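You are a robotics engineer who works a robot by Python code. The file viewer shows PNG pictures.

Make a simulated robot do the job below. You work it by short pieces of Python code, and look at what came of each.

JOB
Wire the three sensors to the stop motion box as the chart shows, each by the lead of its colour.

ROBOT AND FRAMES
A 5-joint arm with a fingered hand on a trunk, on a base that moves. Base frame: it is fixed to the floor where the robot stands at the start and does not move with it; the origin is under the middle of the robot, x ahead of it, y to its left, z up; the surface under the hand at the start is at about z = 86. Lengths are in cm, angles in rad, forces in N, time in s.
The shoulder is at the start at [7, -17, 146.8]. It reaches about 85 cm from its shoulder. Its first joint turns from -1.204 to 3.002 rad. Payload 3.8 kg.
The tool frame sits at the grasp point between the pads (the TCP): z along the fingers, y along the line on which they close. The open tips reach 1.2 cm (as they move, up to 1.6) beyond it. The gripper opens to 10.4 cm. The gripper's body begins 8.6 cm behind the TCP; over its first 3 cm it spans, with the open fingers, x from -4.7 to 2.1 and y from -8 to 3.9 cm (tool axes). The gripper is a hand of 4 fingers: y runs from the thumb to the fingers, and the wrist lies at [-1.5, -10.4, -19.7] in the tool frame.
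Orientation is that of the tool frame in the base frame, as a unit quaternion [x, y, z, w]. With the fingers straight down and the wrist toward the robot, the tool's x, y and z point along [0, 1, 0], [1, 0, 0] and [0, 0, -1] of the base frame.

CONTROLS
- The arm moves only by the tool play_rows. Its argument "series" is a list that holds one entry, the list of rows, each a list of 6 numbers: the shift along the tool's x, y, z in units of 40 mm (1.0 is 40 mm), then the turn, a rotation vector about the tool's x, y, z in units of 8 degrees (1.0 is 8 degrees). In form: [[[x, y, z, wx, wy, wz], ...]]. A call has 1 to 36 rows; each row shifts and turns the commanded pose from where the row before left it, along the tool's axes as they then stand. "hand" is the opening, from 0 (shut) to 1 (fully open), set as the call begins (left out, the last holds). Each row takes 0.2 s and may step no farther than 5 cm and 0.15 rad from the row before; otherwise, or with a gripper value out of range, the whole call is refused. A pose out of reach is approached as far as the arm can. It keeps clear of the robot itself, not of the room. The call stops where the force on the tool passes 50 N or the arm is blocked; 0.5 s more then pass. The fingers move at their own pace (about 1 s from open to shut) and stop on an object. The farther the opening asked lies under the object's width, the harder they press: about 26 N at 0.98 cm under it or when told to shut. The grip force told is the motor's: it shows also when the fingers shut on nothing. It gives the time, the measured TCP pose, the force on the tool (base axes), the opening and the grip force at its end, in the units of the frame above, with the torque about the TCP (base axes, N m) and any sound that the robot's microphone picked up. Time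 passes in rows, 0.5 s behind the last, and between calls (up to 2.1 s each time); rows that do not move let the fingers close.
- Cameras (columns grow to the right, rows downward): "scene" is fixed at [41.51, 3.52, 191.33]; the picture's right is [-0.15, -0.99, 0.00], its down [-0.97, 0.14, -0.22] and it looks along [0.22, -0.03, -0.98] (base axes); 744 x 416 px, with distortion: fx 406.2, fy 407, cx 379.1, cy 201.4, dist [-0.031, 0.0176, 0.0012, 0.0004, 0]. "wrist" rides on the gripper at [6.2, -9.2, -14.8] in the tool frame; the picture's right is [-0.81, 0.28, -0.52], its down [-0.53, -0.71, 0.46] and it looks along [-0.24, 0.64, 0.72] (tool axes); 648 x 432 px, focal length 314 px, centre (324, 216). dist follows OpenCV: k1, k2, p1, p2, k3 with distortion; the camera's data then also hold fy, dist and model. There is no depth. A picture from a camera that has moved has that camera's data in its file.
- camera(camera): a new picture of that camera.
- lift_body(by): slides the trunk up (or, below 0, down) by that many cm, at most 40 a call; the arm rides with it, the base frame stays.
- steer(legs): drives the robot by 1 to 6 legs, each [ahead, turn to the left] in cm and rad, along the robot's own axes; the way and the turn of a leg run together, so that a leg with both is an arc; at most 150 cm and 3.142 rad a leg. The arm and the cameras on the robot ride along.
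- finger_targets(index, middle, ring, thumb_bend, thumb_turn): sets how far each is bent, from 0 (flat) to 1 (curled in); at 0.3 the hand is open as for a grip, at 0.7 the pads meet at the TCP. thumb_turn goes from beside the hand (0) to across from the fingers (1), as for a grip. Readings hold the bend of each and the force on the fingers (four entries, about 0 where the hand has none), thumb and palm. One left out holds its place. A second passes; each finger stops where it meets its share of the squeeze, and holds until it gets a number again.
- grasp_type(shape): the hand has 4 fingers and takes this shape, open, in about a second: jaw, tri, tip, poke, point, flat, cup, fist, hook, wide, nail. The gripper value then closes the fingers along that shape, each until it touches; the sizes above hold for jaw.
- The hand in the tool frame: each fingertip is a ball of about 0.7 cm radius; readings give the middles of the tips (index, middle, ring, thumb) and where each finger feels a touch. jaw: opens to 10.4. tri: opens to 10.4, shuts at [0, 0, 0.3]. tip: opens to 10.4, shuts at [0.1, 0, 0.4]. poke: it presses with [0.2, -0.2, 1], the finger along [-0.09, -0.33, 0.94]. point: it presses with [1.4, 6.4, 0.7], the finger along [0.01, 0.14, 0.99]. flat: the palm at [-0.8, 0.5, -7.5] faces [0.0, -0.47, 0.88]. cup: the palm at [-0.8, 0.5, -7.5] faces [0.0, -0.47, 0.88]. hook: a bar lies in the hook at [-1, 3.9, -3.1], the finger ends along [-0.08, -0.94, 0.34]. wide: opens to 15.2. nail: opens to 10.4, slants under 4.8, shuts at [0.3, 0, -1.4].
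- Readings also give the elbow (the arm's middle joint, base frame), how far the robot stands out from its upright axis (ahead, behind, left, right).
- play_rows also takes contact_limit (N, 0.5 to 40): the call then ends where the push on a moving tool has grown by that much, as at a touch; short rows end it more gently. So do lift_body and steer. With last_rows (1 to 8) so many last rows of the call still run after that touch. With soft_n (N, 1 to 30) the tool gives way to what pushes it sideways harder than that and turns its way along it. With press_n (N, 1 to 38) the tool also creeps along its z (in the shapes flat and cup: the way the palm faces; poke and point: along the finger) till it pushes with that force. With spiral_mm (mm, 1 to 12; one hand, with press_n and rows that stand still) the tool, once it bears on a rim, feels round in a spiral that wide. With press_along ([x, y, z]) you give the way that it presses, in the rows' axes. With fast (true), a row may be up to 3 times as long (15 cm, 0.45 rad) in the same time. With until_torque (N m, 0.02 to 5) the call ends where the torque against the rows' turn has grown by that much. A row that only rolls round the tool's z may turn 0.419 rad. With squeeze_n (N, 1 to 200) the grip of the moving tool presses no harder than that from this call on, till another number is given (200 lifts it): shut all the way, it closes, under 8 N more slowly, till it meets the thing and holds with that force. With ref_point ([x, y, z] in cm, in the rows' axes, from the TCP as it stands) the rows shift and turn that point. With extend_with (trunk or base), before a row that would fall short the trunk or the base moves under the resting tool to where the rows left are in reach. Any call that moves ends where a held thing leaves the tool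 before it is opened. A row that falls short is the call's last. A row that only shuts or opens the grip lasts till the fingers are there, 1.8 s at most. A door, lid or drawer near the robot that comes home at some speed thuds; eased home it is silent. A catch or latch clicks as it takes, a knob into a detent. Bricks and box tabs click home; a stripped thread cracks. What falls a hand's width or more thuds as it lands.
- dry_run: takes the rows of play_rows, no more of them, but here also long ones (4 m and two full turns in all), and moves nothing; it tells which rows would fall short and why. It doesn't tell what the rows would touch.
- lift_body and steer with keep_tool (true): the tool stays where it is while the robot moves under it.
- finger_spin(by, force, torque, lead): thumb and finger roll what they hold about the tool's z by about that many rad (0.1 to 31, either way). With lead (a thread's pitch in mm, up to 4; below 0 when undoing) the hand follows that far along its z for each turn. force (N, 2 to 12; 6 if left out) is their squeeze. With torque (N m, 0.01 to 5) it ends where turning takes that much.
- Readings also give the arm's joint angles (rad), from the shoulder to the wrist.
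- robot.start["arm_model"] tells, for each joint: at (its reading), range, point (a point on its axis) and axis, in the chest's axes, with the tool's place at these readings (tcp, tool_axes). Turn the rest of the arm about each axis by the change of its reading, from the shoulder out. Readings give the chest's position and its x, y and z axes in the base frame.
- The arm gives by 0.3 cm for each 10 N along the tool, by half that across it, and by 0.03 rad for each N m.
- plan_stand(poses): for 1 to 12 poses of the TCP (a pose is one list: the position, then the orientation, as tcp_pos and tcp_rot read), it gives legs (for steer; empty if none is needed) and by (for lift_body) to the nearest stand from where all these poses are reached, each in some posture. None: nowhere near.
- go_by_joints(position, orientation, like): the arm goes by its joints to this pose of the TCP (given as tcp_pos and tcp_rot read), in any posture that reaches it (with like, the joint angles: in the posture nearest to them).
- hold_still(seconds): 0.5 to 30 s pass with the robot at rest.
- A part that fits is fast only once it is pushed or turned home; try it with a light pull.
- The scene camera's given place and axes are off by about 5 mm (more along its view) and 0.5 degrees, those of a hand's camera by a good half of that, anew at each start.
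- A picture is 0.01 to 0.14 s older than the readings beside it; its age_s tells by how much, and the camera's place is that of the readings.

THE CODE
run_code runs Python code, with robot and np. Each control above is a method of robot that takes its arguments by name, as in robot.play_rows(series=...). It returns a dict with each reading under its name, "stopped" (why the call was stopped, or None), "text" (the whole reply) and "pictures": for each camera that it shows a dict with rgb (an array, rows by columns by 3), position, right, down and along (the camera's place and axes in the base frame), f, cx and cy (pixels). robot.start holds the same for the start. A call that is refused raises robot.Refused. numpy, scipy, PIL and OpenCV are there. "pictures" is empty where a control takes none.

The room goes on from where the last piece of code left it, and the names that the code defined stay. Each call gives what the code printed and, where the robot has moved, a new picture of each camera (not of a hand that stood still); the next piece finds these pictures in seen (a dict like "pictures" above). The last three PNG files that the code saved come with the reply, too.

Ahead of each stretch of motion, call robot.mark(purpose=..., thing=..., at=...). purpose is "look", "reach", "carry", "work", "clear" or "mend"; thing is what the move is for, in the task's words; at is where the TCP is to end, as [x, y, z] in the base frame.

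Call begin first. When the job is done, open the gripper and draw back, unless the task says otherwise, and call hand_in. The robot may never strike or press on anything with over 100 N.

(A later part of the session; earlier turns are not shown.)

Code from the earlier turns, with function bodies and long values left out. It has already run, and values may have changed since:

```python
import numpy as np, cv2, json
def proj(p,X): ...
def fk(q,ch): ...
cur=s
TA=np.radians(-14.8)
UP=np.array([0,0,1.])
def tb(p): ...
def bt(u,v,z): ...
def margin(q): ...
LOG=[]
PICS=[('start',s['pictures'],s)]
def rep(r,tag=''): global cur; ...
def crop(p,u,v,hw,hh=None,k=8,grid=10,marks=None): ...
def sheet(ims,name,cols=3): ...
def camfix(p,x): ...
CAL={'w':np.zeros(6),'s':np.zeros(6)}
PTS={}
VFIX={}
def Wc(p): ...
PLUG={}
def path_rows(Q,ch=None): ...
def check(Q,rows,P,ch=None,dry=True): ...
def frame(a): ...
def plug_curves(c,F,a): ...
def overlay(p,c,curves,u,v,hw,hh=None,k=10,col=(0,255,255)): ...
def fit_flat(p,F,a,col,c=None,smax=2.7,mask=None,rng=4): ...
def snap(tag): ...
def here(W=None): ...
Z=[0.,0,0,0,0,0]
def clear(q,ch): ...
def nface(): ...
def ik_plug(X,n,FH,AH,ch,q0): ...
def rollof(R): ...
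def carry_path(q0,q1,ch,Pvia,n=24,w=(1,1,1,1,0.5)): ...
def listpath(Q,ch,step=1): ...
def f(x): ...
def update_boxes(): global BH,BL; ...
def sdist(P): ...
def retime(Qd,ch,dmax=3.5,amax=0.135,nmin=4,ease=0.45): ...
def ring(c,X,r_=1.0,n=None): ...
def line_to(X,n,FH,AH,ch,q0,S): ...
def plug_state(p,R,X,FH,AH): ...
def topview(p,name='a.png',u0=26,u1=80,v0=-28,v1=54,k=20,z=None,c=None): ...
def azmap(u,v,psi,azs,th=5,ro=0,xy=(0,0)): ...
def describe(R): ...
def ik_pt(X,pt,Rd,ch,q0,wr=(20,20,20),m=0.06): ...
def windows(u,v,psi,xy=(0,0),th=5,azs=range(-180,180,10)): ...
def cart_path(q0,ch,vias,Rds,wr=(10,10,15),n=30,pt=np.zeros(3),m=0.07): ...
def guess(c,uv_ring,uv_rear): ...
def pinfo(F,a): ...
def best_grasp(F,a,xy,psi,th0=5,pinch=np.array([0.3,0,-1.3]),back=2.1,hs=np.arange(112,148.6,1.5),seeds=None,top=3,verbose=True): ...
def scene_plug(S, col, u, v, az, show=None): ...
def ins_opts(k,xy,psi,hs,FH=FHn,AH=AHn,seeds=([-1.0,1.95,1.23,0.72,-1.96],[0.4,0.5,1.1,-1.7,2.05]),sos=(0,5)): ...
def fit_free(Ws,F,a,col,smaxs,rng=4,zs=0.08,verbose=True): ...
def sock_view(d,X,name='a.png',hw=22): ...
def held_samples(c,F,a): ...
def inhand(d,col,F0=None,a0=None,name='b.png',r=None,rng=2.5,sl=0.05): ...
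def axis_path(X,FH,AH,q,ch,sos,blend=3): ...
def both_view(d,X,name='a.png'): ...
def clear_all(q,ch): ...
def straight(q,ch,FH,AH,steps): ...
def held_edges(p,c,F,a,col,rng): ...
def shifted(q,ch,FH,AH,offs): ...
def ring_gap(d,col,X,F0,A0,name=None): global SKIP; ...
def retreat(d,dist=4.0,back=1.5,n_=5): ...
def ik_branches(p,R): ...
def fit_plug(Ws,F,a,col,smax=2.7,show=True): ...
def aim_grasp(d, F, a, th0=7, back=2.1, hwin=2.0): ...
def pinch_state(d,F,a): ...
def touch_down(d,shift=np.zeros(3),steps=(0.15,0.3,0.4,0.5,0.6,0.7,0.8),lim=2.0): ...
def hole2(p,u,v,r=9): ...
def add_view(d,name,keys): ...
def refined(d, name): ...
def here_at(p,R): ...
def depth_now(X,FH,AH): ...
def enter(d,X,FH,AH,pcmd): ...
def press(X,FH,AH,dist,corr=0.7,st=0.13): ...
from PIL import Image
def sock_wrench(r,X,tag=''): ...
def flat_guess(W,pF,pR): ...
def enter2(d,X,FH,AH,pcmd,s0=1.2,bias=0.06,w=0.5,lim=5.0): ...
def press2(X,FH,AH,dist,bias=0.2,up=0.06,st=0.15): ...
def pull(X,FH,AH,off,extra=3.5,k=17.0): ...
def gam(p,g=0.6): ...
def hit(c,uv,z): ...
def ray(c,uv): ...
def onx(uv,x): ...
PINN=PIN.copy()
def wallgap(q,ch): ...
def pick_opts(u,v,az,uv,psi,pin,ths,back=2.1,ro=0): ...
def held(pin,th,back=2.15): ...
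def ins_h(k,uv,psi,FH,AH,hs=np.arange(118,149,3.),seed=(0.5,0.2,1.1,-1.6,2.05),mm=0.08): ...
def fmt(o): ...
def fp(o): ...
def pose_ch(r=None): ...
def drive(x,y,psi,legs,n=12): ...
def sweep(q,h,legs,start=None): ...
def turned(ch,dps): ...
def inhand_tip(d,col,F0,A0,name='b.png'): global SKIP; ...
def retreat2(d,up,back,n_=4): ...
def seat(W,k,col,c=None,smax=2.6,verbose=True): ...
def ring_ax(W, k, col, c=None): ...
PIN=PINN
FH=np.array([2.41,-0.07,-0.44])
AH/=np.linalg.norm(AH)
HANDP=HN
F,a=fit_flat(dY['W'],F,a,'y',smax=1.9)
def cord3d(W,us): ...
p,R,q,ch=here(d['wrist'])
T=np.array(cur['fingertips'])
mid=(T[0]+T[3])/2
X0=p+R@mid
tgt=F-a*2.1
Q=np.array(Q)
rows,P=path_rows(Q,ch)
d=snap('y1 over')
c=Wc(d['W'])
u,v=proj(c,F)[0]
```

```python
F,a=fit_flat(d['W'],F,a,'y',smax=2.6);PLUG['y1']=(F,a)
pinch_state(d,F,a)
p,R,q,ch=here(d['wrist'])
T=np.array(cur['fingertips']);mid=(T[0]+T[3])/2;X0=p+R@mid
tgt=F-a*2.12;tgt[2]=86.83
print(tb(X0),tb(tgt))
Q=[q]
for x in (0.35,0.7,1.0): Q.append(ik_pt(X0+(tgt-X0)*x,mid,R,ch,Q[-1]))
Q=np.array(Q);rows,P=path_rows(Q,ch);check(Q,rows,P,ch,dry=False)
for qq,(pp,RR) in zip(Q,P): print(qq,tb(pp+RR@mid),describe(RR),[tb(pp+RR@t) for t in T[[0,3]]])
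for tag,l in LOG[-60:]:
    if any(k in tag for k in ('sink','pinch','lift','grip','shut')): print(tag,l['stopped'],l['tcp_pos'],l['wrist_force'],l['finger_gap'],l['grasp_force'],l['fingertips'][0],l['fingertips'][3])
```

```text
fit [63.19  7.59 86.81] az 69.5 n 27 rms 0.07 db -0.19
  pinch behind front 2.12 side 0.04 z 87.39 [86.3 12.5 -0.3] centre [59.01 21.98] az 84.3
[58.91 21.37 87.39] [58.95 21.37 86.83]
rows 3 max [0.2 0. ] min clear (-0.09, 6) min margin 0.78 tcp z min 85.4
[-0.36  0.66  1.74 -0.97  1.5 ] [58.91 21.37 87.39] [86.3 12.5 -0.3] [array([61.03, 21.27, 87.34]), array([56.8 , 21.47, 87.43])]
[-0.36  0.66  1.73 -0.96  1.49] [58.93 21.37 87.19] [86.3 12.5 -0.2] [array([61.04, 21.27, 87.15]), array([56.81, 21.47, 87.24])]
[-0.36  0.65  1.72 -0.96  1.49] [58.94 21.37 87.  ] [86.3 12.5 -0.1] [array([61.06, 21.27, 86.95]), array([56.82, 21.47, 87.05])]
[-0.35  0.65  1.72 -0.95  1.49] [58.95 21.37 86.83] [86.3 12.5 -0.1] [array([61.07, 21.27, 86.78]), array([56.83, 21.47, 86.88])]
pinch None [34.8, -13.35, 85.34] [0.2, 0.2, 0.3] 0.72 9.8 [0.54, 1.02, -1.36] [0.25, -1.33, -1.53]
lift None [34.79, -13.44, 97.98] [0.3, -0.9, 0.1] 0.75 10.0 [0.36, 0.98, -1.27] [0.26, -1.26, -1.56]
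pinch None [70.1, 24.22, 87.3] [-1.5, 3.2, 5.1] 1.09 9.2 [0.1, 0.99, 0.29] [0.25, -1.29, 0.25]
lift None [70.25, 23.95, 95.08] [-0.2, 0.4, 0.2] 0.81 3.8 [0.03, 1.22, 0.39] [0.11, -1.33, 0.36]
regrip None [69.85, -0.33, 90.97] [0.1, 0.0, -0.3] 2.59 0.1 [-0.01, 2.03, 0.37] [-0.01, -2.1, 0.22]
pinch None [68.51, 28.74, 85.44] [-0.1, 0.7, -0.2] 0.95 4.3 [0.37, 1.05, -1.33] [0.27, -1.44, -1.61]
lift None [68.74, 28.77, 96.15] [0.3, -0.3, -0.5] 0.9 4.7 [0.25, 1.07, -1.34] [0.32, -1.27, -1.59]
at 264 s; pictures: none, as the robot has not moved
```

```python
robot.mark(purpose='reach',thing='yellow lead, free plug',at=[float(x) for x in P[-1][0]])
r=rep(robot.play_rows(series=[rows],contact_limit=2),'sink y1')
r=rep(robot.play_rows(series=[[Z]],hand=0,squeeze_n=10),'pinch y1')
d=snap('y1 pinched')
pinch_state(d,F,a)
FH,AH=inhand(d,'y')
```

```text
sink y1 | stop: stopped in row 3: the force on the tool changed by as much as was asked; the commanded pose now lies on the row's line, as far along as the tool got | t 266.1 | tcp [62.4, 5.68, 85.33] tb [58.88 21.43 85.33] | F [0.8, 0.9, 1.0] M [-0.02, 0.01, 0.03] | gap 2.84 grip 0.0
   q [-0.35  0.65  1.71 -0.95  1.49] chest [5.64, 12.79, 139.55] xyh [5.94, 13.12, 0.728] out [40.9, 27.2, 30.9, 49.2] tips [[0.26, 2.1, -1.4], [-0.91, -0.33, -4.85], [-2.49, -0.74, -5.45], [0.16, -2.03, -1.51]] ff [0.0, 0.0, 0.0, 0.1, 1.2, 0.0]
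   extra {'touch': [None, None, None, [-0.19, -2.47, -0.7]], "joints allow a turn about the tool's z of": [0.175, -0.175], 'stopped in row 3': "the force on the tool changed by as much as was asked; the commanded pose now lies on the row's line, as far along as the tool got"}
pinch y1 | stop: None | t 267.4 | tcp [62.73, 5.71, 85.3] tb [59.19 21.54 85.3 ] | F [-0.7, -0.2, 0.0] M [0.01, 0.0, 0.03] | gap 0.83 grip 10.0
   q [-0.35  0.65  1.71 -0.95  1.49] chest [5.67, 12.79, 139.55] xyh [5.94, 13.12, 0.728] out [40.6, 27.2, 30.9, 49.3] tips [[0.37, 1.07, -1.42], [-0.9, -0.44, -4.82], [-2.52, -0.68, -5.75], [0.36, -1.43, -1.54]] ff [7.0, 0.0, 0.0, 0.0, 7.2, 0.1]
   extra {'mean force': [-0.13, 0.44, 0.87], 'touch': [[0.41, 0.46, -1.36], None, None, [0.32, -0.86, -1.35]], "joints allow a turn about the tool's z of": [0.175, -0.175]}
  pinch behind front 1.96 side 0.03 z 86.84 [86.2 12.5 -0. ] centre [59.01 21.98] az 84.3
Traceback (most recent call last):
  File "code168", line 6, in <module>
    FH,AH=inhand(d,'y')
          ~~~~~~^^^^^^^
  File "code55", line 27, in inhand
    E=held_edges(W,c,*mk(x),col,rg)
  File "code59", line 4, in held_edges
    def held_edges(p,c,F,a,col,rng): return [e for e in _he(p,c,F,a,col,rng) if e[0] not in SKIP]
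                                                        ~~~^^^^^^^^^^^^^^^^^
  File "code52", line 20, in held_edges
    x0,x1,x2=proj(c,[X,X+0.01*tg,X+0.01*out]);t=(x1-x0)/np.linalg.norm(x1-x0);nn=np.array([-t[1],t[0]]);nn*=np.sign(nn@(x2-x0))
                                                                                                                    ~~^^~~~~~~
ValueError: matmul: Input operand 1 has a mismatch in its core dimension 0, with gufunc signature (n?,k),(k,m?)->(n?,m?) (size 2 is different from 3)
at 267 s; pictures: scene, wrist
```

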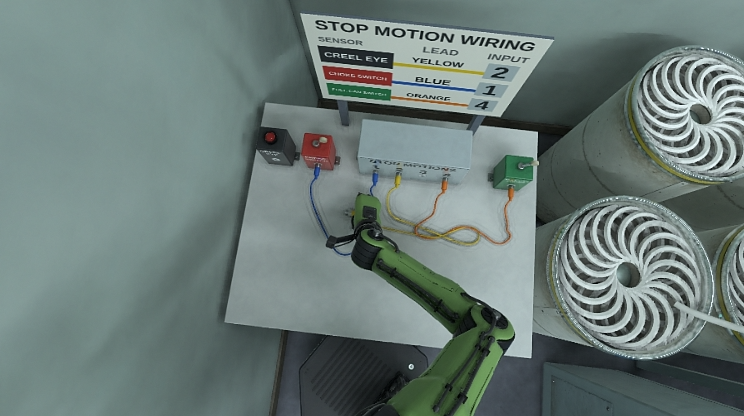

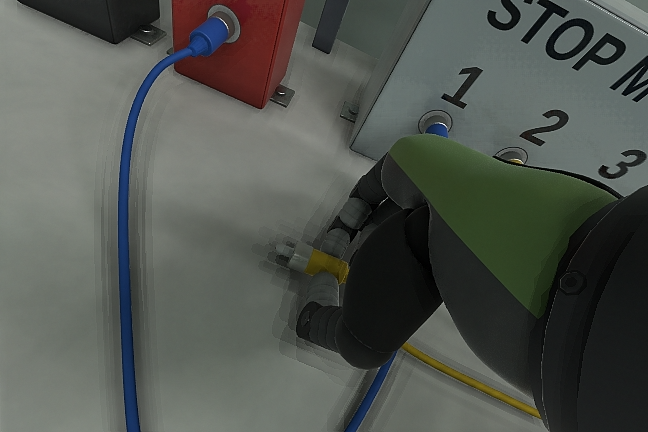

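```python
import linecache
RR=0.73
FH,AH=inhand(d,'y')
p,R,q,ch=here(d['wrist']);n=nface();X=PTS['black']
print('plug',tb(p+R@FH),R@AH,'tb X',tb(X))
for so_ in (5,3,1.3,0,-0.5):
    q1,e=ik_plug(X-n*so_,n,FH,AH,ch,np.array([0.5,0.2,1.1,-1.6,2.05]));print(so_,q1,'e %.3f'%e,'roll %.0f'%rollof(fk(q1,ch)[1]),'margin %.2f'%margin(q1),wallgap(q1,ch),clear(q1,ch))
```

```text
in hand F [ 2.28 -0.21 -0.91] tip [ 3.15 -0.22 -0.68] yaw -0.7 pitch 15.0 n 38 cost 18.3 db 0.24 pinch back 1.98 off [-0.   -0.    0.01]
plug [59.04 23.52 86.7 ] [ 0.31  0.95 -0.04] tb X [69.87 43.59 90.98]
5 [ 0.52  0.25  1.09 -1.56  2.6 ] e 0.002 roll 33 margin 0.40 (5.1, 4) (2.51, 8)
3 [ 0.58  0.26  0.98 -1.52  2.57] e 0.002 roll 32 margin 0.43 (4.9, 4) (2.54, 8)
1.3 [ 0.64  0.28  0.87 -1.47  2.55] e 0.002 roll 32 margin 0.45 (4.8, 4) (2.46, 8)
0 [ 0.69  0.29  0.78 -1.42  2.54] e 0.002 roll 32 margin 0.47 (4.7, 4) (1.16, 8)
-0.5 [ 0.71  0.29  0.74 -1.4   2.53] e 0.002 roll 32 margin 0.47 (4.7, 4) (0.66, 8)
at 267 s; pictures: b.png
```

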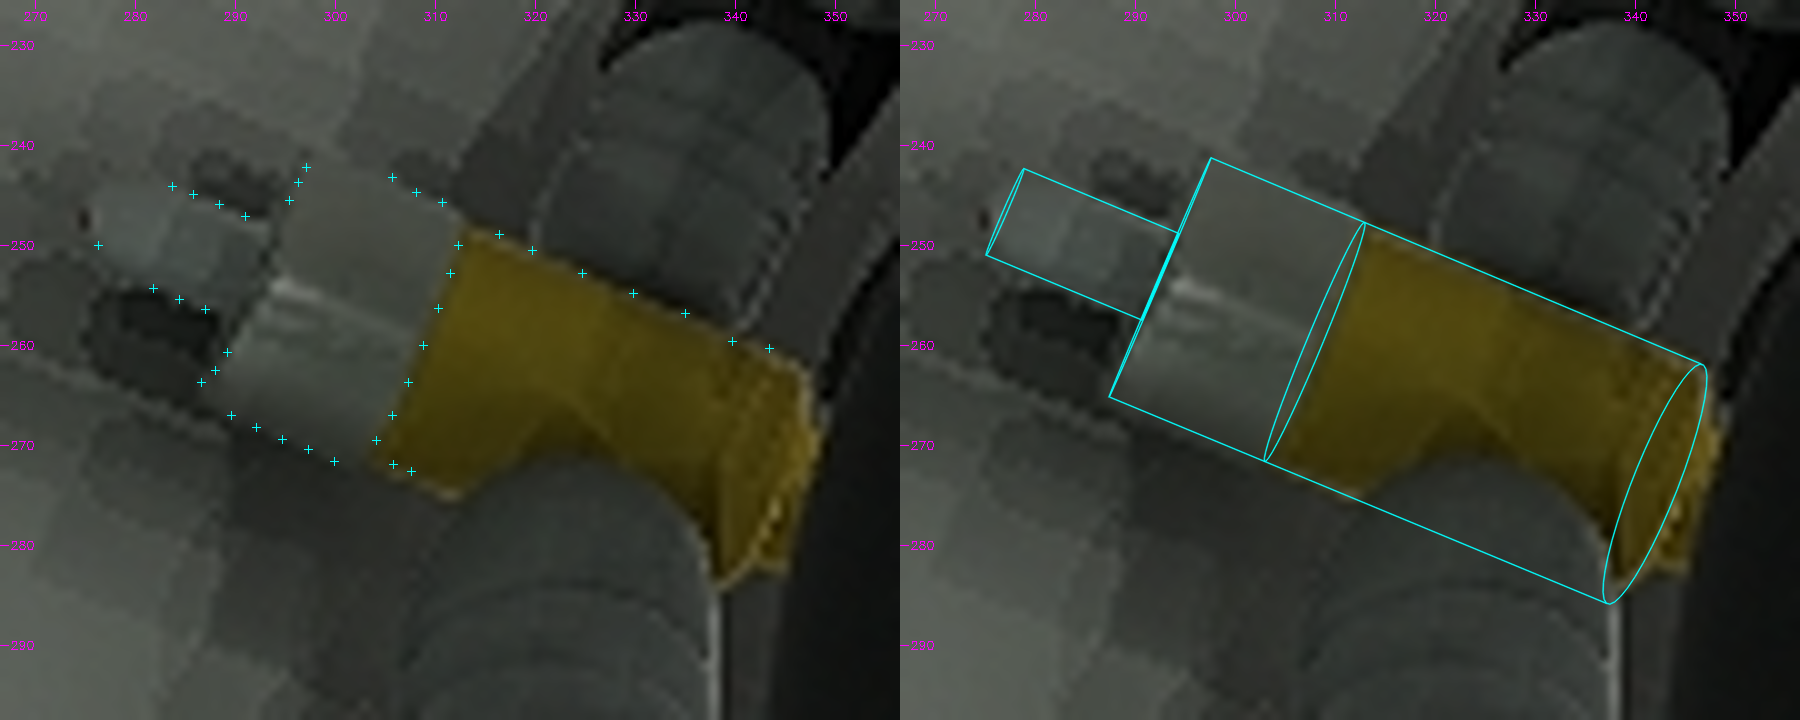

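```python
q1,e=ik_plug(X-n*5,n,FH,AH,ch,np.array([0.5,0.2,1.1,-1.6,2.05]))
p1,R1=fk(q1,ch);print(tb(p),tb(p1))
via=[(0.12,bt(59.0,23.2,87.6)),(0.35,bt(59.2,28.5,91.6)),(0.62,bt(60.2,35.5,92.6)),(0.85,bt(61.4,41.3,91.3))]
Qc=carry_path(q,q1,ch,via)
Q,rows,P=retime(Qc,ch,dmax=2.6,amax=0.12)
check(Q,rows,P,ch)
for q_ in Q:
    p_,R_=fk(q_,ch);a_=R_@AH;print(q_,'plug',tb(p_+R_@FH),'az %.0f el %.0f roll %.0f'%(np.degrees(np.arctan2(a_[1],a_[0])-TA),np.degrees(np.arcsin(a_[2])),rollof(R_)),clear(q_,ch),wallgap(q_,ch))
im=d['scene']['rgb'][160:270,290:530]
Image.fromarray(im).resize((240*7,110*7),Image.BICUBIC).save('a.png')
```

```text
[59.11 21.49 85.31] [62.91 44.22 89.64]
rows 16 max [2.64 0.12] min clear (-0.13, 6) min margin 0.31 tcp z min 85.3
every row is in reach
[-0.35  0.65  1.71 -0.95  1.49] plug [59.04 23.52 86.7 ] az 87 el -3 roll -1 (-0.13, 6) (25.6, 21)
[-0.35  0.66  1.75 -0.98  1.51] plug [59.02 24.16 87.72] az 86 el -1 roll -2 (0.85, 6) (25.1, 21)
[-0.33  0.65  1.79 -1.03  1.57] plug [59.09 25.37 89.23] az 83 el 1 roll 2 (2.28, 6) (24.0, 21)
[-0.3   0.64  1.83 -1.11  1.64] plug [59.3  27.18 91.16] az 78 el 4 roll 7 (4.07, 6) (22.4, 21)
[-0.25  0.61  1.85 -1.18  1.72] plug [59.63 28.97 92.65] az 73 el 8 roll 12 (5.4, 8) (20.8, 21)
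[-0.19  0.57  1.85 -1.25  1.79] plug [59.99 30.41 93.35] az 66 el 10 roll 16 (5.87, 8) (19.4, 21)
[-0.13  0.53  1.83 -1.31  1.86] plug [60.38 31.74 93.72] az 60 el 12 roll 20 (6.01, 8) (18.1, 21)
[-0.07  0.49  1.8  -1.38  1.93] plug [60.81 33.05 93.99] az 53 el 12 roll 22 (6.01, 9) (16.7, 21)
[ 0.    0.46  1.76 -1.45  2.  ] plug [61.25 34.32 94.15] az 46 el 12 roll 24 (5.98, 9) (15.3, 21)
[ 0.08  0.42  1.71 -1.52  2.06] plug [61.69 35.55 94.2 ] az 39 el 10 roll 26 (6.03, 8) (13.9, 21)
[ 0.15  0.39  1.65 -1.59  2.13] plug [62.1  36.71 94.12] az 33 el 8 roll 27 (5.89, 8) (12.6, 21)
[ 0.23  0.35  1.57 -1.64  2.2 ] plug [62.46 37.86 93.87] az 26 el 6 roll 27 (5.62, 8) (11.2, 21)
[ 0.31  0.32  1.47 -1.68  2.28] plug [62.81 39.05 93.47] az 20 el 3 roll 28 (5.22, 8) (10.0, 21)
[ 0.38  0.3   1.37 -1.69  2.37] plug [63.2  40.3  92.95] az 14 el 1 roll 28 (4.7, 8) (8.7, 4)
[ 0.45  0.27  1.25 -1.67  2.48] plug [63.74 41.66 92.33] az 7 el -1 roll 29 (4.04, 8) (6.8, 4)
[ 0.5   0.25  1.15 -1.62  2.56] plug [64.37 42.82 91.58] az 2 el -1 roll 31 (3.2, 8) (5.6, 4)
[ 0.52  0.25  1.09 -1.56  2.6 ] plug [64.87 43.58 90.98] az 0 el -0 roll 33 (2.51, 8) (5.1, 4)
at 267 s; pictures: scene, wrist, a.png
```

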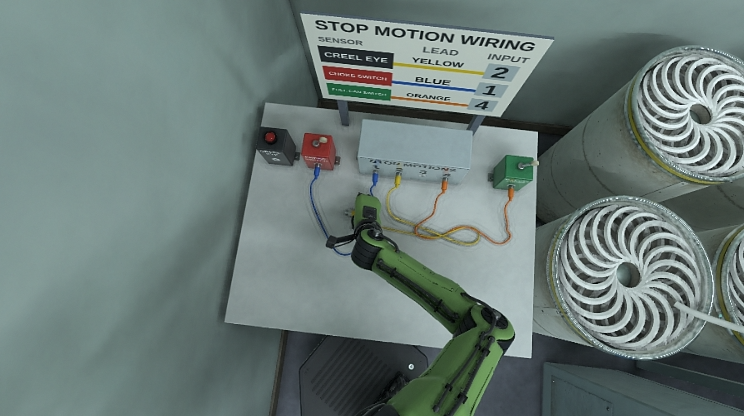

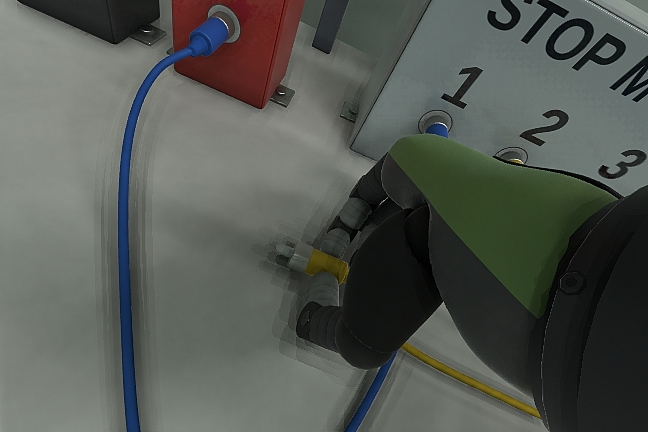

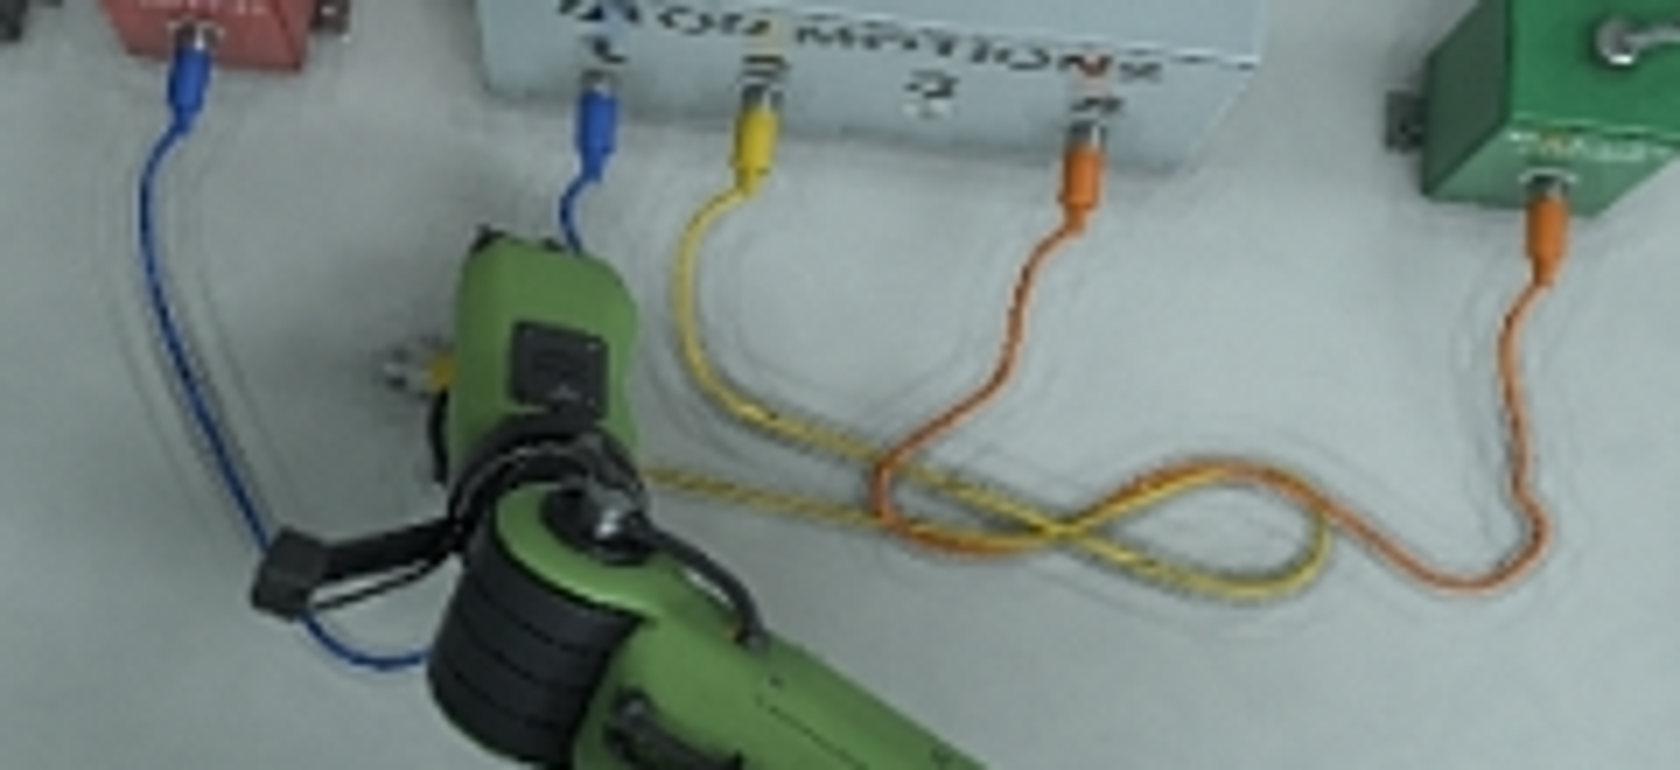

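```python
via=[(0.12,bt(59.0,23.4,87.2)),(0.35,bt(59.2,28.8,90.8)),(0.62,bt(60.2,35.5,91.9)),(0.85,bt(61.4,41.3,90.9))]
Qc=carry_path(q,q1,ch,via)
Q,rows,P=retime(Qc,ch,dmax=2.2,amax=0.105)
check(Q,rows,P,ch,dry=False)
robot.mark(purpose='carry',thing='yellow lead plug to the creel eye',at=[float(x) for x in P[-1][0]])
r=rep(robot.play_rows(series=[rows],hand=0,squeeze_n=14),'carry y1')
d=snap('black standoff')
FH,AH=inhand(d,'y',FH,AH)
sock_view(d,PTS['black'])
```

```text
rows 18 max [2.2 0.1] min clear (-0.13, 6) min margin 0.33 tcp z min 85.3
carry y1 | stop: None | t 271.6 | tcp [72.01, 26.68, 89.63] tb [62.81 44.19 89.63] | F [-0.4, 0.7, -0.1] M [0.02, 0.02, 0.03] | gap 0.63 grip 13.6
   q [ 0.52  0.25  1.09 -1.56  2.6 ] chest [5.67, 12.8, 139.55] xyh [5.94, 13.12, 0.728] out [61.3, 27.2, 30.9, 38.2] tips [[0.4, 0.86, -1.32], [-0.95, -0.32, -5.82], [-2.5, -0.47, -6.55], [0.22, -1.33, -1.49]] ff [13.2, 0.0, 0.1, 0.1, 12.9, 0.0]
   extra {'touch': [[0.47, 0.53, -1.42], None, None, [0.23, -0.83, -1.52]], "joints allow a turn about the tool's z of": [0.0, 0.0]}
  in hand F [ 2.34 -0.46 -1.04] tip [ 3.21 -0.57 -0.85] yaw -7.3 pitch 12.2 n 39 cost 15.1 db 0.03 pinch back 2.06 off [-0.01  0.01  0.04]
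  socket predicted at 201.7 215.8
at 272 s; pictures: scene, wrist, b.png, a.png
```

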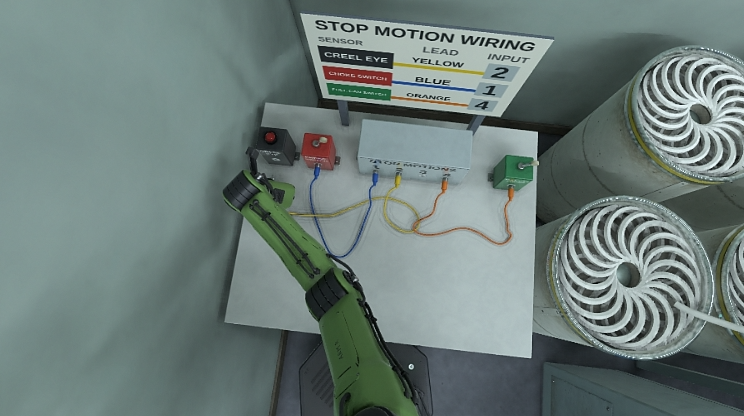

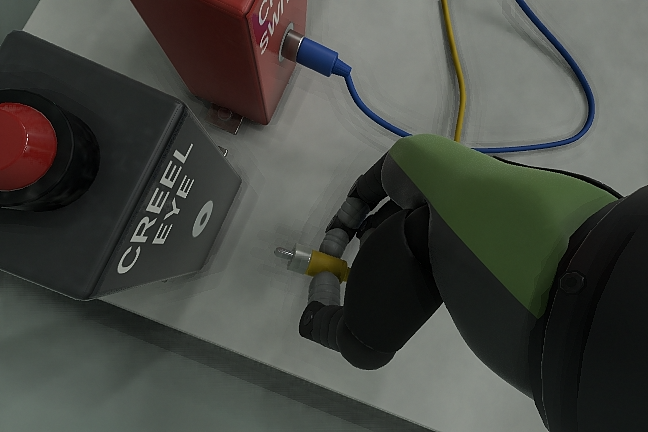

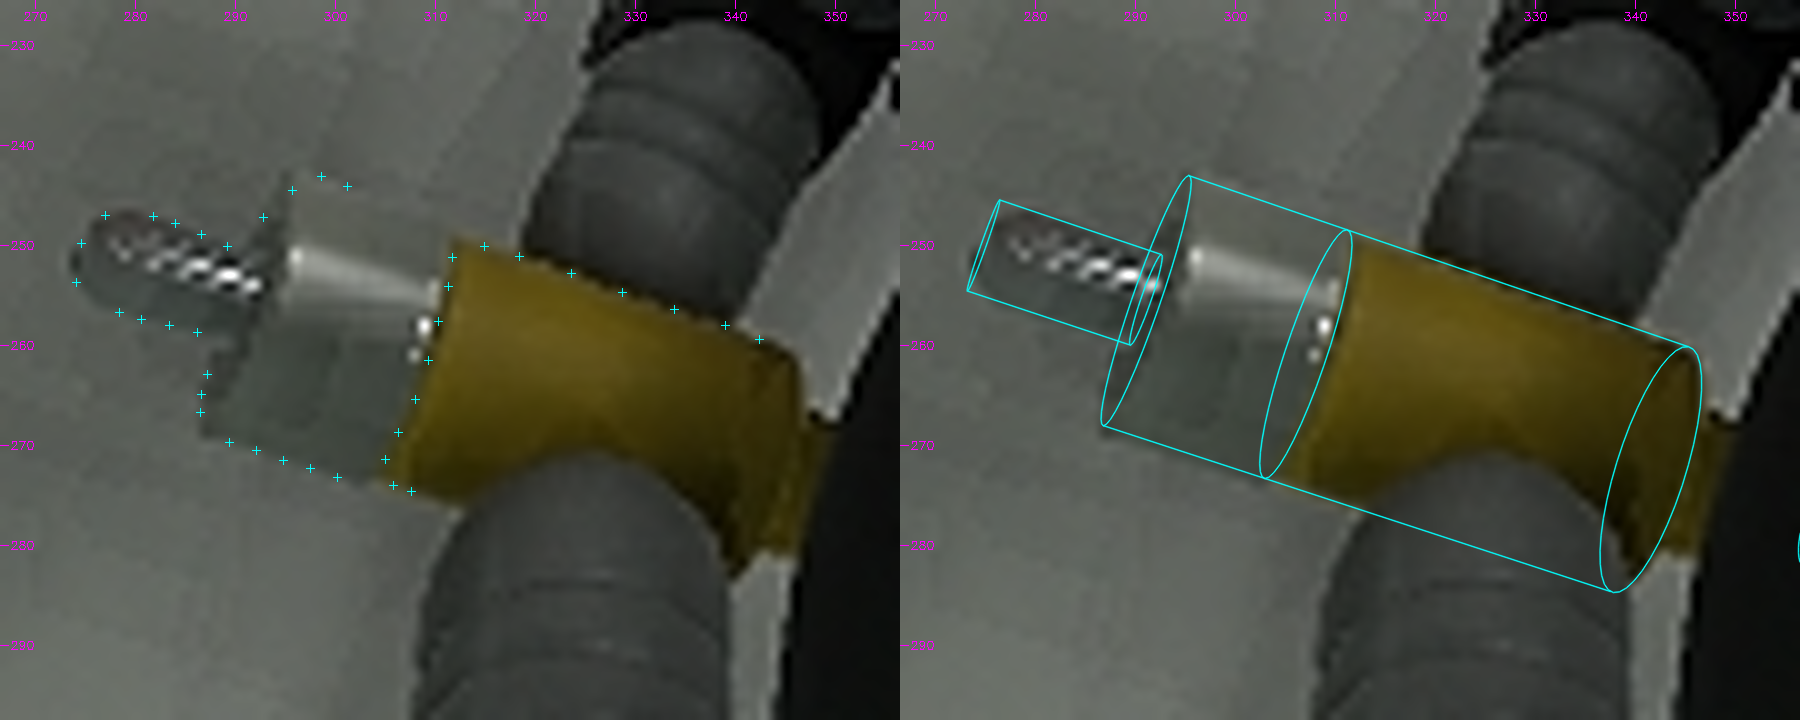

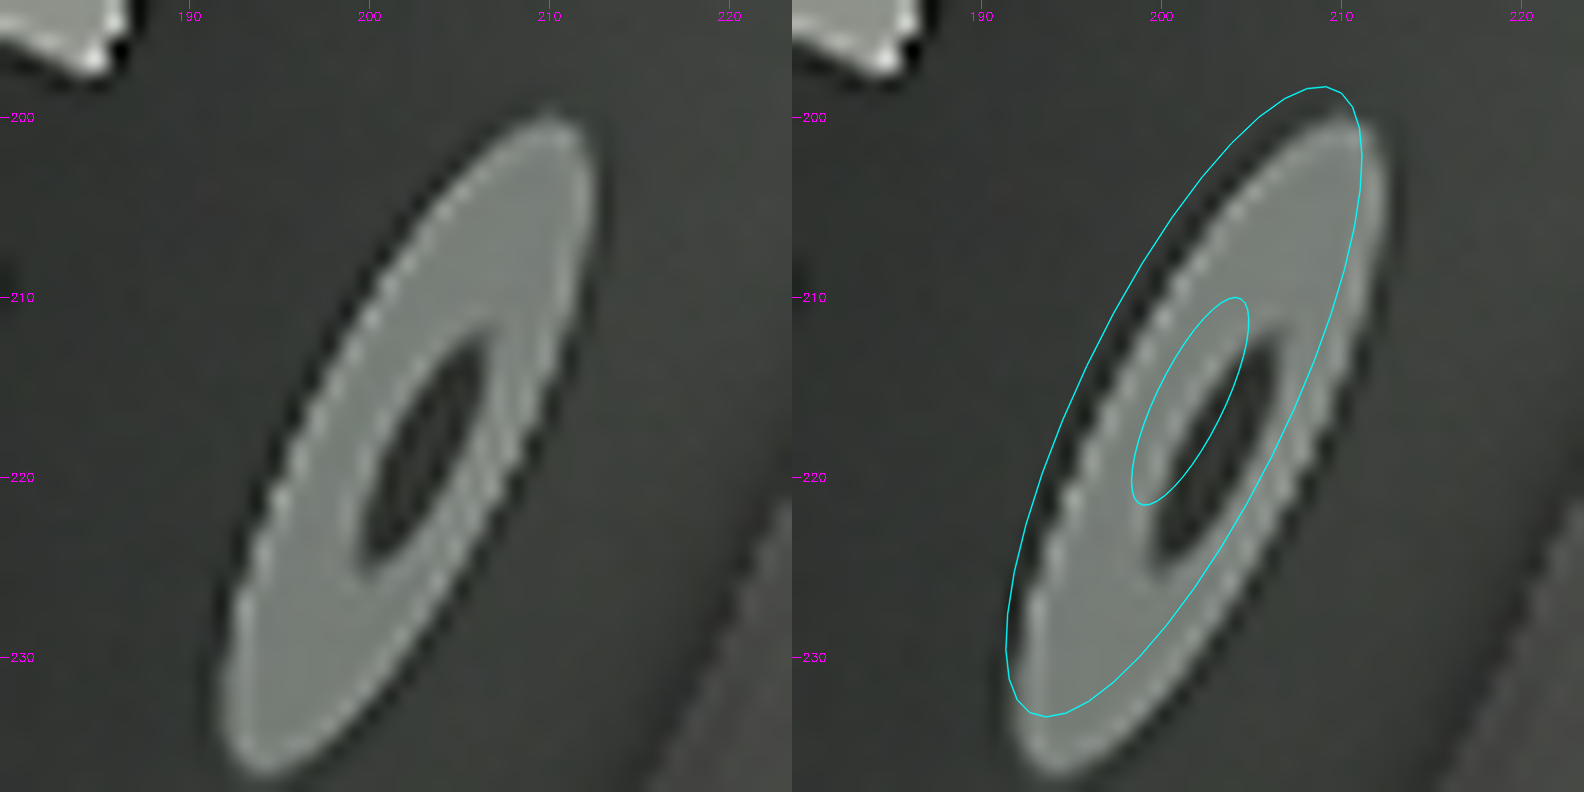

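```python
add_view(d,'blk_so',['black'])
X=PTS['black'];print(tb(X))
p,R,q,ch=here_at(*refined(d,'blk_so'))
plug_state(p,R,X,FH,AH)
Q=axis_path(X,FH,AH,q,ch,[4.5,3.7,2.8,2.0,1.45],blend=4);rows,P=path_rows(Q,ch);check(Q,rows,P,ch,dry=False)
for q_ in Q: print(q_,wallgap(q_,ch),clear(q_,ch),round(margin(q_),2),round(rollof(fk(q_,ch)[1])))
q2,e=ik_plug(X+nface()*1.0,nface(),FH,AH,ch,Q[-1]);print(q2,e,margin(q2),wallgap(q2,ch))
im=d['scene']['rgb'][150:270,290:530]
Image.fromarray(im).resize((240*6,120*6),Image.BICUBIC).save('a.png')
```

```text
black [201.67 215.79] [203.  218.7]
wrist [ 0.16 -0.02 -0.05] [-0.11 -0.06 -0.31] sd [0.04 0.04 0.06] [0.08 0.07 0.07]
scene [0.11 0.08 0.17] [ 0.06  0.38 -0.14]
table z 86.13 sock z 91.01 u 69.92 ang -14.68 sd [0.06 0.05 0.04] cost 32.9 365
big [('tool', 6, [-1.6, -1.4]), ('tool', 8, [1.3, 0.2]), ('W0', 'greenBL', [0.5, 1.7]), ('W1', 'greenBL', [-1.0, -1.2])]
[-0.02 -0.08 -0.01  0.   -0.    0.  ]
[69.82 43.64 91.01]
  pin tip: depth -4.14 left 0.06 up 0.27 | yaw 3.8 pitch 5.9 roll 33
rows 5 max [0.86 0.05] min clear (2.47, 8) min margin 0.40 tcp z min 89.6
[ 0.52  0.25  1.09 -1.56  2.6 ] (5.2, 4) (2.47, 8) 0.4 33
[ 0.55  0.25  1.04 -1.56  2.6 ] (4.8, 4) (2.51, 8) 0.4 32
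[ 0.62  0.25  0.93 -1.56  2.6 ] (4.0, 4) (2.59, 8) 0.4 30
[ 0.69  0.26  0.79 -1.55  2.6 ] (3.3, 4) (2.68, 8) 0.41 29
[ 0.75  0.27  0.68 -1.52  2.59] (3.1, 4) (2.71, 8) 0.42 28
[ 0.78  0.27  0.63 -1.49  2.58] (3.1, 4) (2.47, 15) 0.42 28
[ 0.93  0.3   0.32 -1.31  2.54] 0.0018026250323655013 0.2850529404825155 (3.6, 4)
at 272 s; pictures: a.png
```

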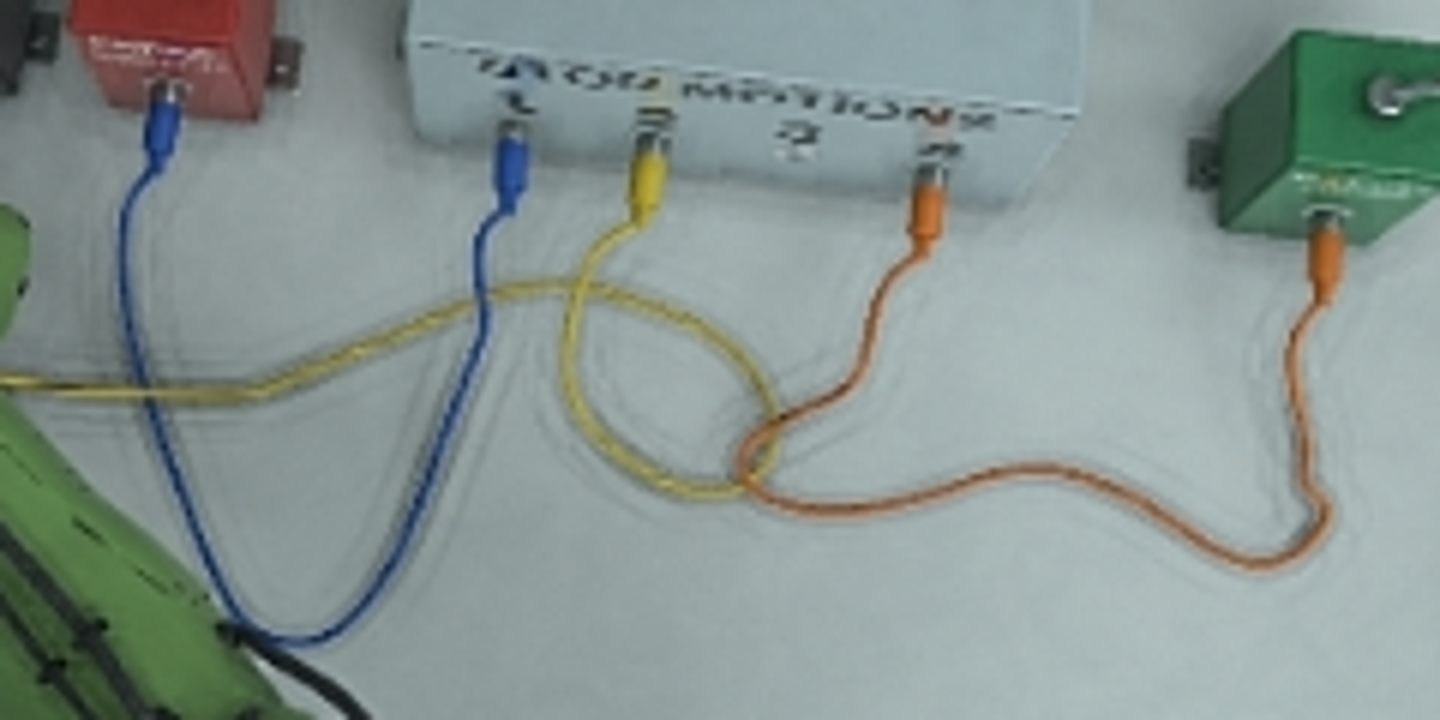

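```python
Qt=axis_path(X,FH,AH,q,ch,[4.5,3.7,2.8,2.0,1.45,1.0,0.5,0,-0.4,-0.8,-1.1],blend=4);rt,Pt=path_rows(Qt,ch)
print(robot.dry_run(series=[rt])['text'][:900])
for q_ in Qt[-6:]: print(q_,wallgap(q_,ch),clear(q_,ch))
for tag,l in LOG:
    if tag in('press',): print(tag,np.round(l['joint angles'],2),l['wrist_force'],l['finger_gap'],l['grasp_force'],l['fingertips'][0],l['fingertips'][3],[v for k_,v in l.items() if 'sound' in k_ or 'heard' in k_])
```

```text
every row is in reach
fingertips at the last pose, as now bent (base frame): [[77.6, 23.8, 90.4], [75.4, 23.6, 94.7], [73.8, 24.2, 95.3], [78.1, 25.6, 91.6]]
[ 0.8   0.27  0.59 -1.47  2.57] (3.1, 4) (2.02, 15)
[ 0.82  0.28  0.54 -1.44  2.56] (3.2, 4) (1.52, 15)
[ 0.85  0.28  0.48 -1.4   2.56] (3.3, 4) (1.02, 15)
[ 0.88  0.29  0.42 -1.37  2.55] (3.4, 4) (0.61, 15)
[ 0.91  0.29  0.36 -1.33  2.54] (3.5, 4) (0.21, 15)
[ 0.94  0.3   0.3  -1.29  2.53] (3.7, 4) (-0.09, 15)
press [-1.07  2.49  0.    1.33  0.    0.58 -1.69] [-9.2, 3.0, 0.9] 0.82 14.9 [0.37, 0.89, -1.38] [0.19, -1.23, -1.59] []
press [-1.08  2.5   0.    1.31  0.    0.59 -1.68] [-12.8, 2.9, 0.9] 0.8 15.0 [0.37, 0.89, -1.38] [0.1, -1.3, -1.59] ['snap']
press [ 0.78  0.16  0.    0.88  0.   -1.68  2.14] [-15.7, 1.9, -1.1] 0.65 14.9 [0.86, 0.95, -1.27] [-0.01, -1.28, -1.59] []
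press [ 0.54  0.33  0.    1.18  0.   -1.71  2.02] [-10.1, 0.5, -0.3] 0.72 14.7 [0.25, 0.96, -1.31] [0.1, -1.34, -1.63] []
press [ 0.55  0.33  0.    1.17  0.   -1.7   2.02] [-12.4, 1.2, 0.9] 0.73 14.2 [0.25, 0.96, -1.31] [0.1, -1.34, -1.63] ['snap']
press [ 0.18  0.62  0.    1.18  0.   -1.66  2.59] [-10.8, 2.0, 1.7] 0.84 17.2 [0.24, 0.96, 0.39] [0.18, -1.14, 0.29] ['snap']
press [ 0.19  0.61  0.    1.13  0.   -1.63  2.58] [-18.0, 2.3, -6.0] 0.86 14.9 [0.95, 1.06, 0.38] [0.2, -1.18, 0.24] []
press [ 0.37  0.71  0.    0.55  0.   -1.51  2.73] [-13.8, -0.3, -1.8] 0.83 13.9 [0.44, 0.98, -1.42] [0.22, -1.09, -1.63] ['snap']
at 272 s; pictures: scene, wrist
```

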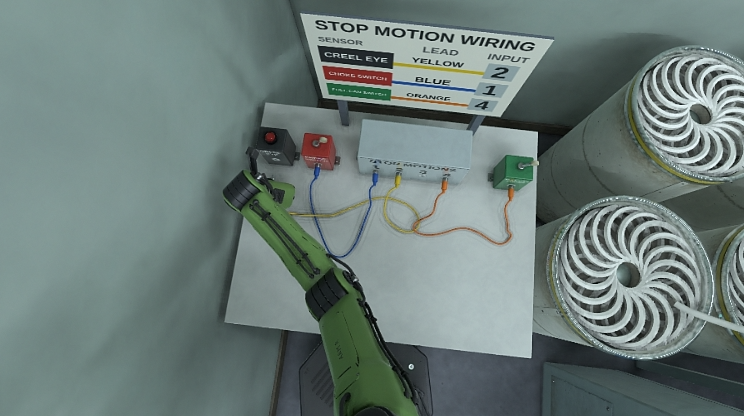

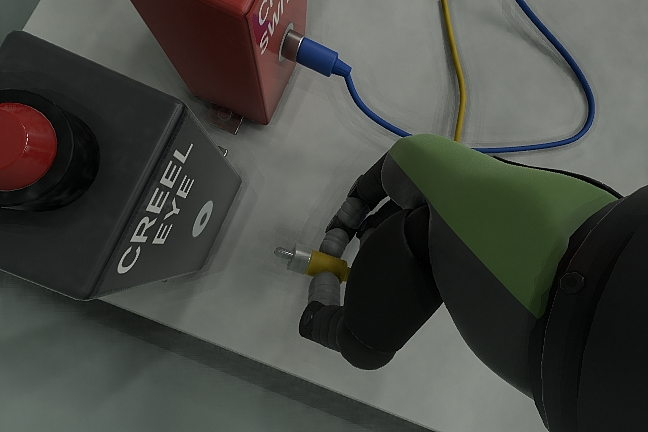

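```python
print(HANDP[15])
robot.mark(purpose='carry',thing='yellow lead plug to the creel eye',at=[float(x) for x in P[-1][0]])
r=rep(robot.play_rows(series=[rows]),'align black');pcmd=P[-1][0]
d=snap('black near')
FH,AH=inhand(d,'y',FH,AH)
plug_state(*d['pose'],X,FH,AH);print('cmd',pcmd,'pose',d['pose'][0])
both_view(d,X)
```

```text
[  6.5 -10.  -15.8   1.9]
align black | stop: None | t 273.0 | tcp [75.54, 25.85, 89.59] tb [66.43 44.29 89.59] | F [-0.1, -0.1, 0.1] M [-0.01, 0.0, 0.03] | gap 0.63 grip 14.0
   q [ 0.79  0.27  0.62 -1.48  2.58] chest [5.68, 12.8, 139.55] xyh [5.94, 13.12, 0.728] out [65.2, 27.2, 30.9, 41.2] tips [[0.4, 0.86, -1.32], [-0.95, -0.32, -5.82], [-2.5, -0.47, -6.55], [0.22, -1.33, -1.49]] ff [13.1, 0.0, 0.0, 0.1, 12.8, 0.1]
   extra {'touch': [[0.34, 0.51, -1.4], None, None, [0.26, -0.78, -1.45]], "joints allow a turn about the tool's z of": [0.0, 0.0]}
  in hand F [ 2.34 -0.48 -1.04] tip [ 3.22 -0.59 -0.86] yaw -7.7 pitch 11.7 n 42 cost 12.1 db 0.08 pinch back 2.09 off [-0.01  0.02  0.05]
  pin tip: depth -0.42 left 0.23 up 0.07 | yaw 0.0 pitch 0.6 roll 28
cmd [75.35 25.77 89.58] pose [75.52 25.96 89.64]
at 273 s; pictures: scene, wrist, b.png, a.png
```

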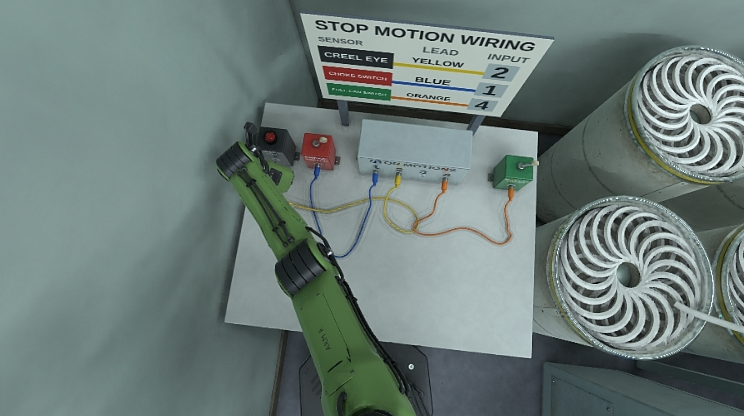

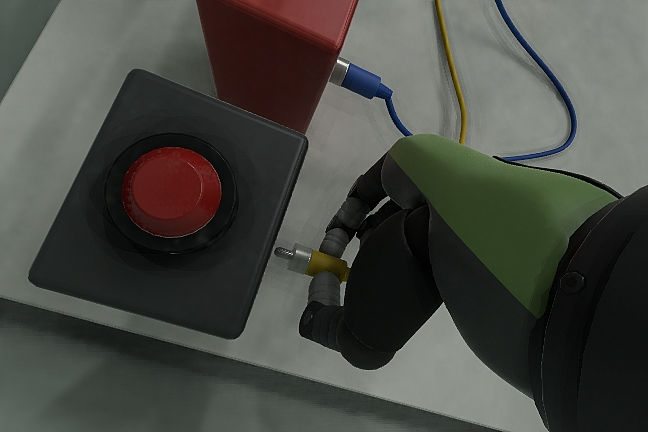

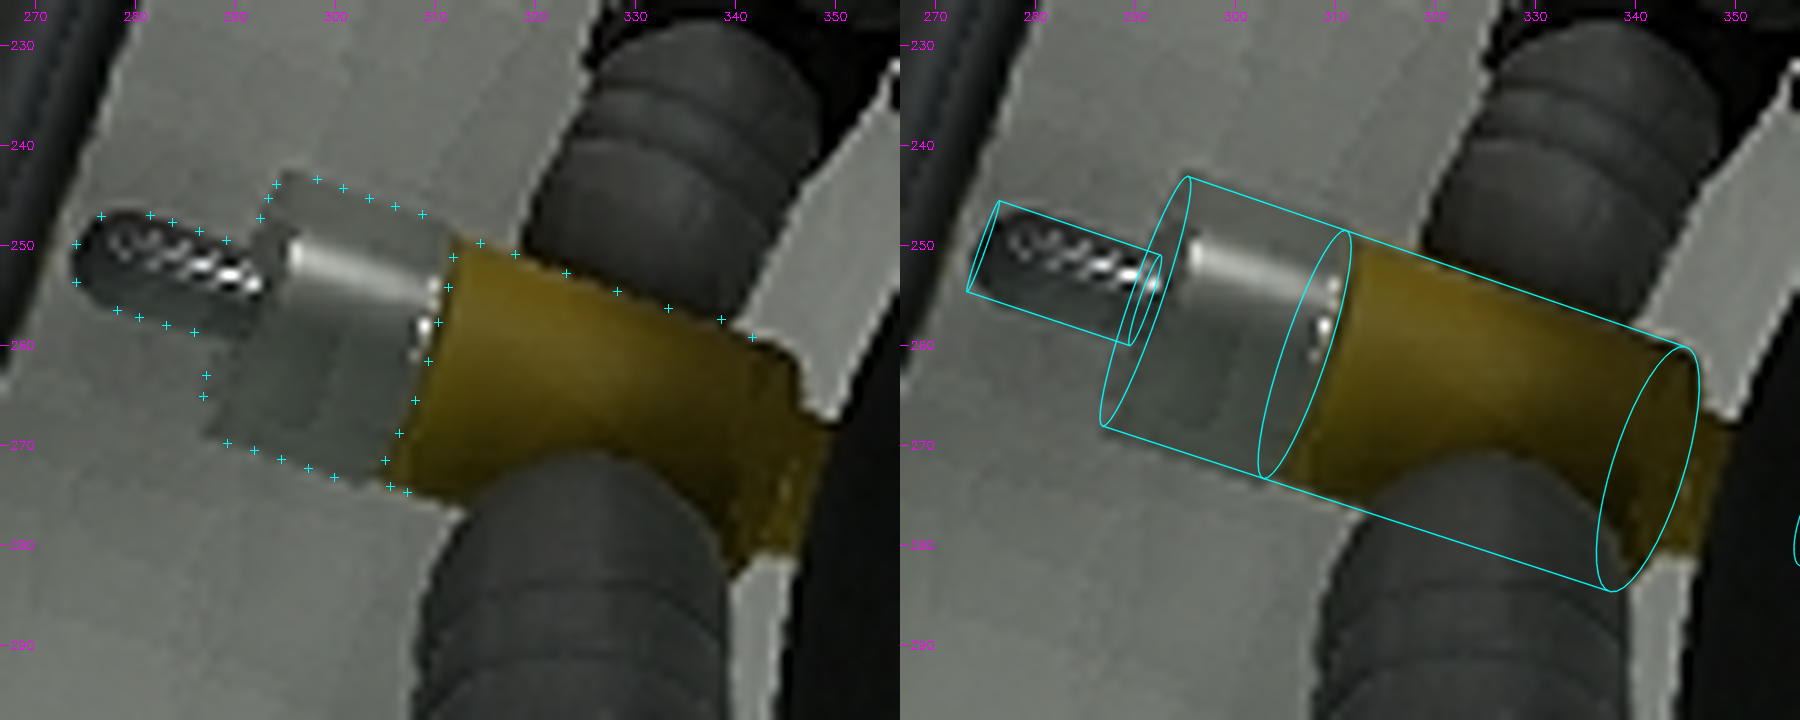

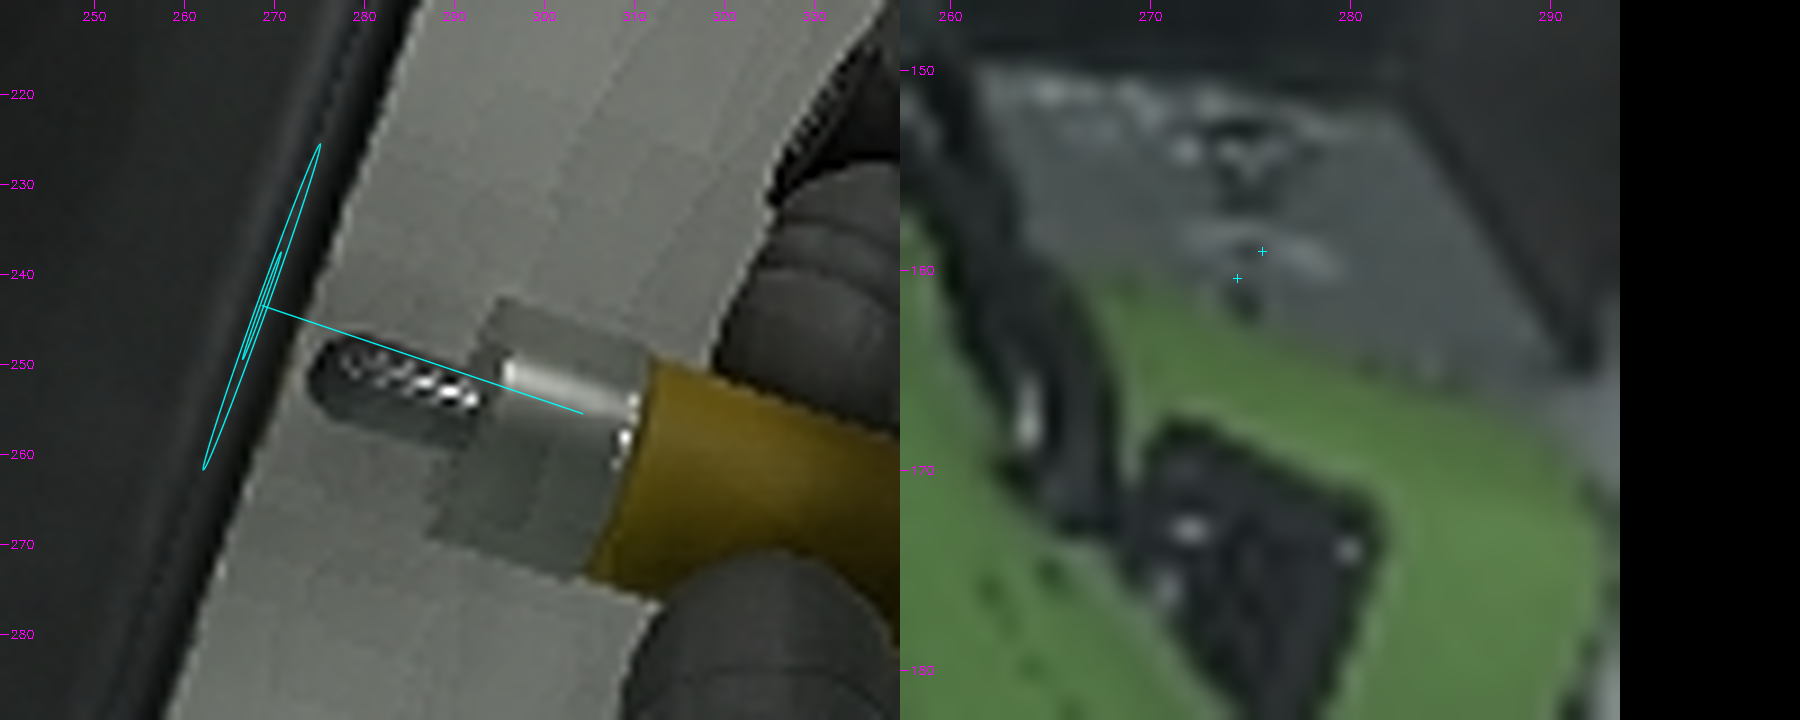

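```python
p,R=d['pose'];print('camera tb',tb(p+R@HANDP[15,:3]),tb(d['W']['position']))
c=Wc(d['W']);n=nface()
d0=[x for x in PICS if x[0]=='black standoff'][-1][1];c0=camfix(d0['W'],CAL['w']+VFIX['blk_so'])
u,v=proj(c,PTS['red']-n*1.5)[0];u0,v0=proj(c0,PTS['red']-n*1.5)[0]
sheet([overlay(d0['W'],c0,plug_curves(c0,PTS['red'],n),u0,v0,42,36,10),overlay(d['W'],c,plug_curves(c,PTS['red'],n),u,v,42,36,10)],'a.png')
```

```text
camera tb [ 70.65  44.83 108.97] [ 70.47  44.63 107.68]
at 273 s; pictures: a.png
```

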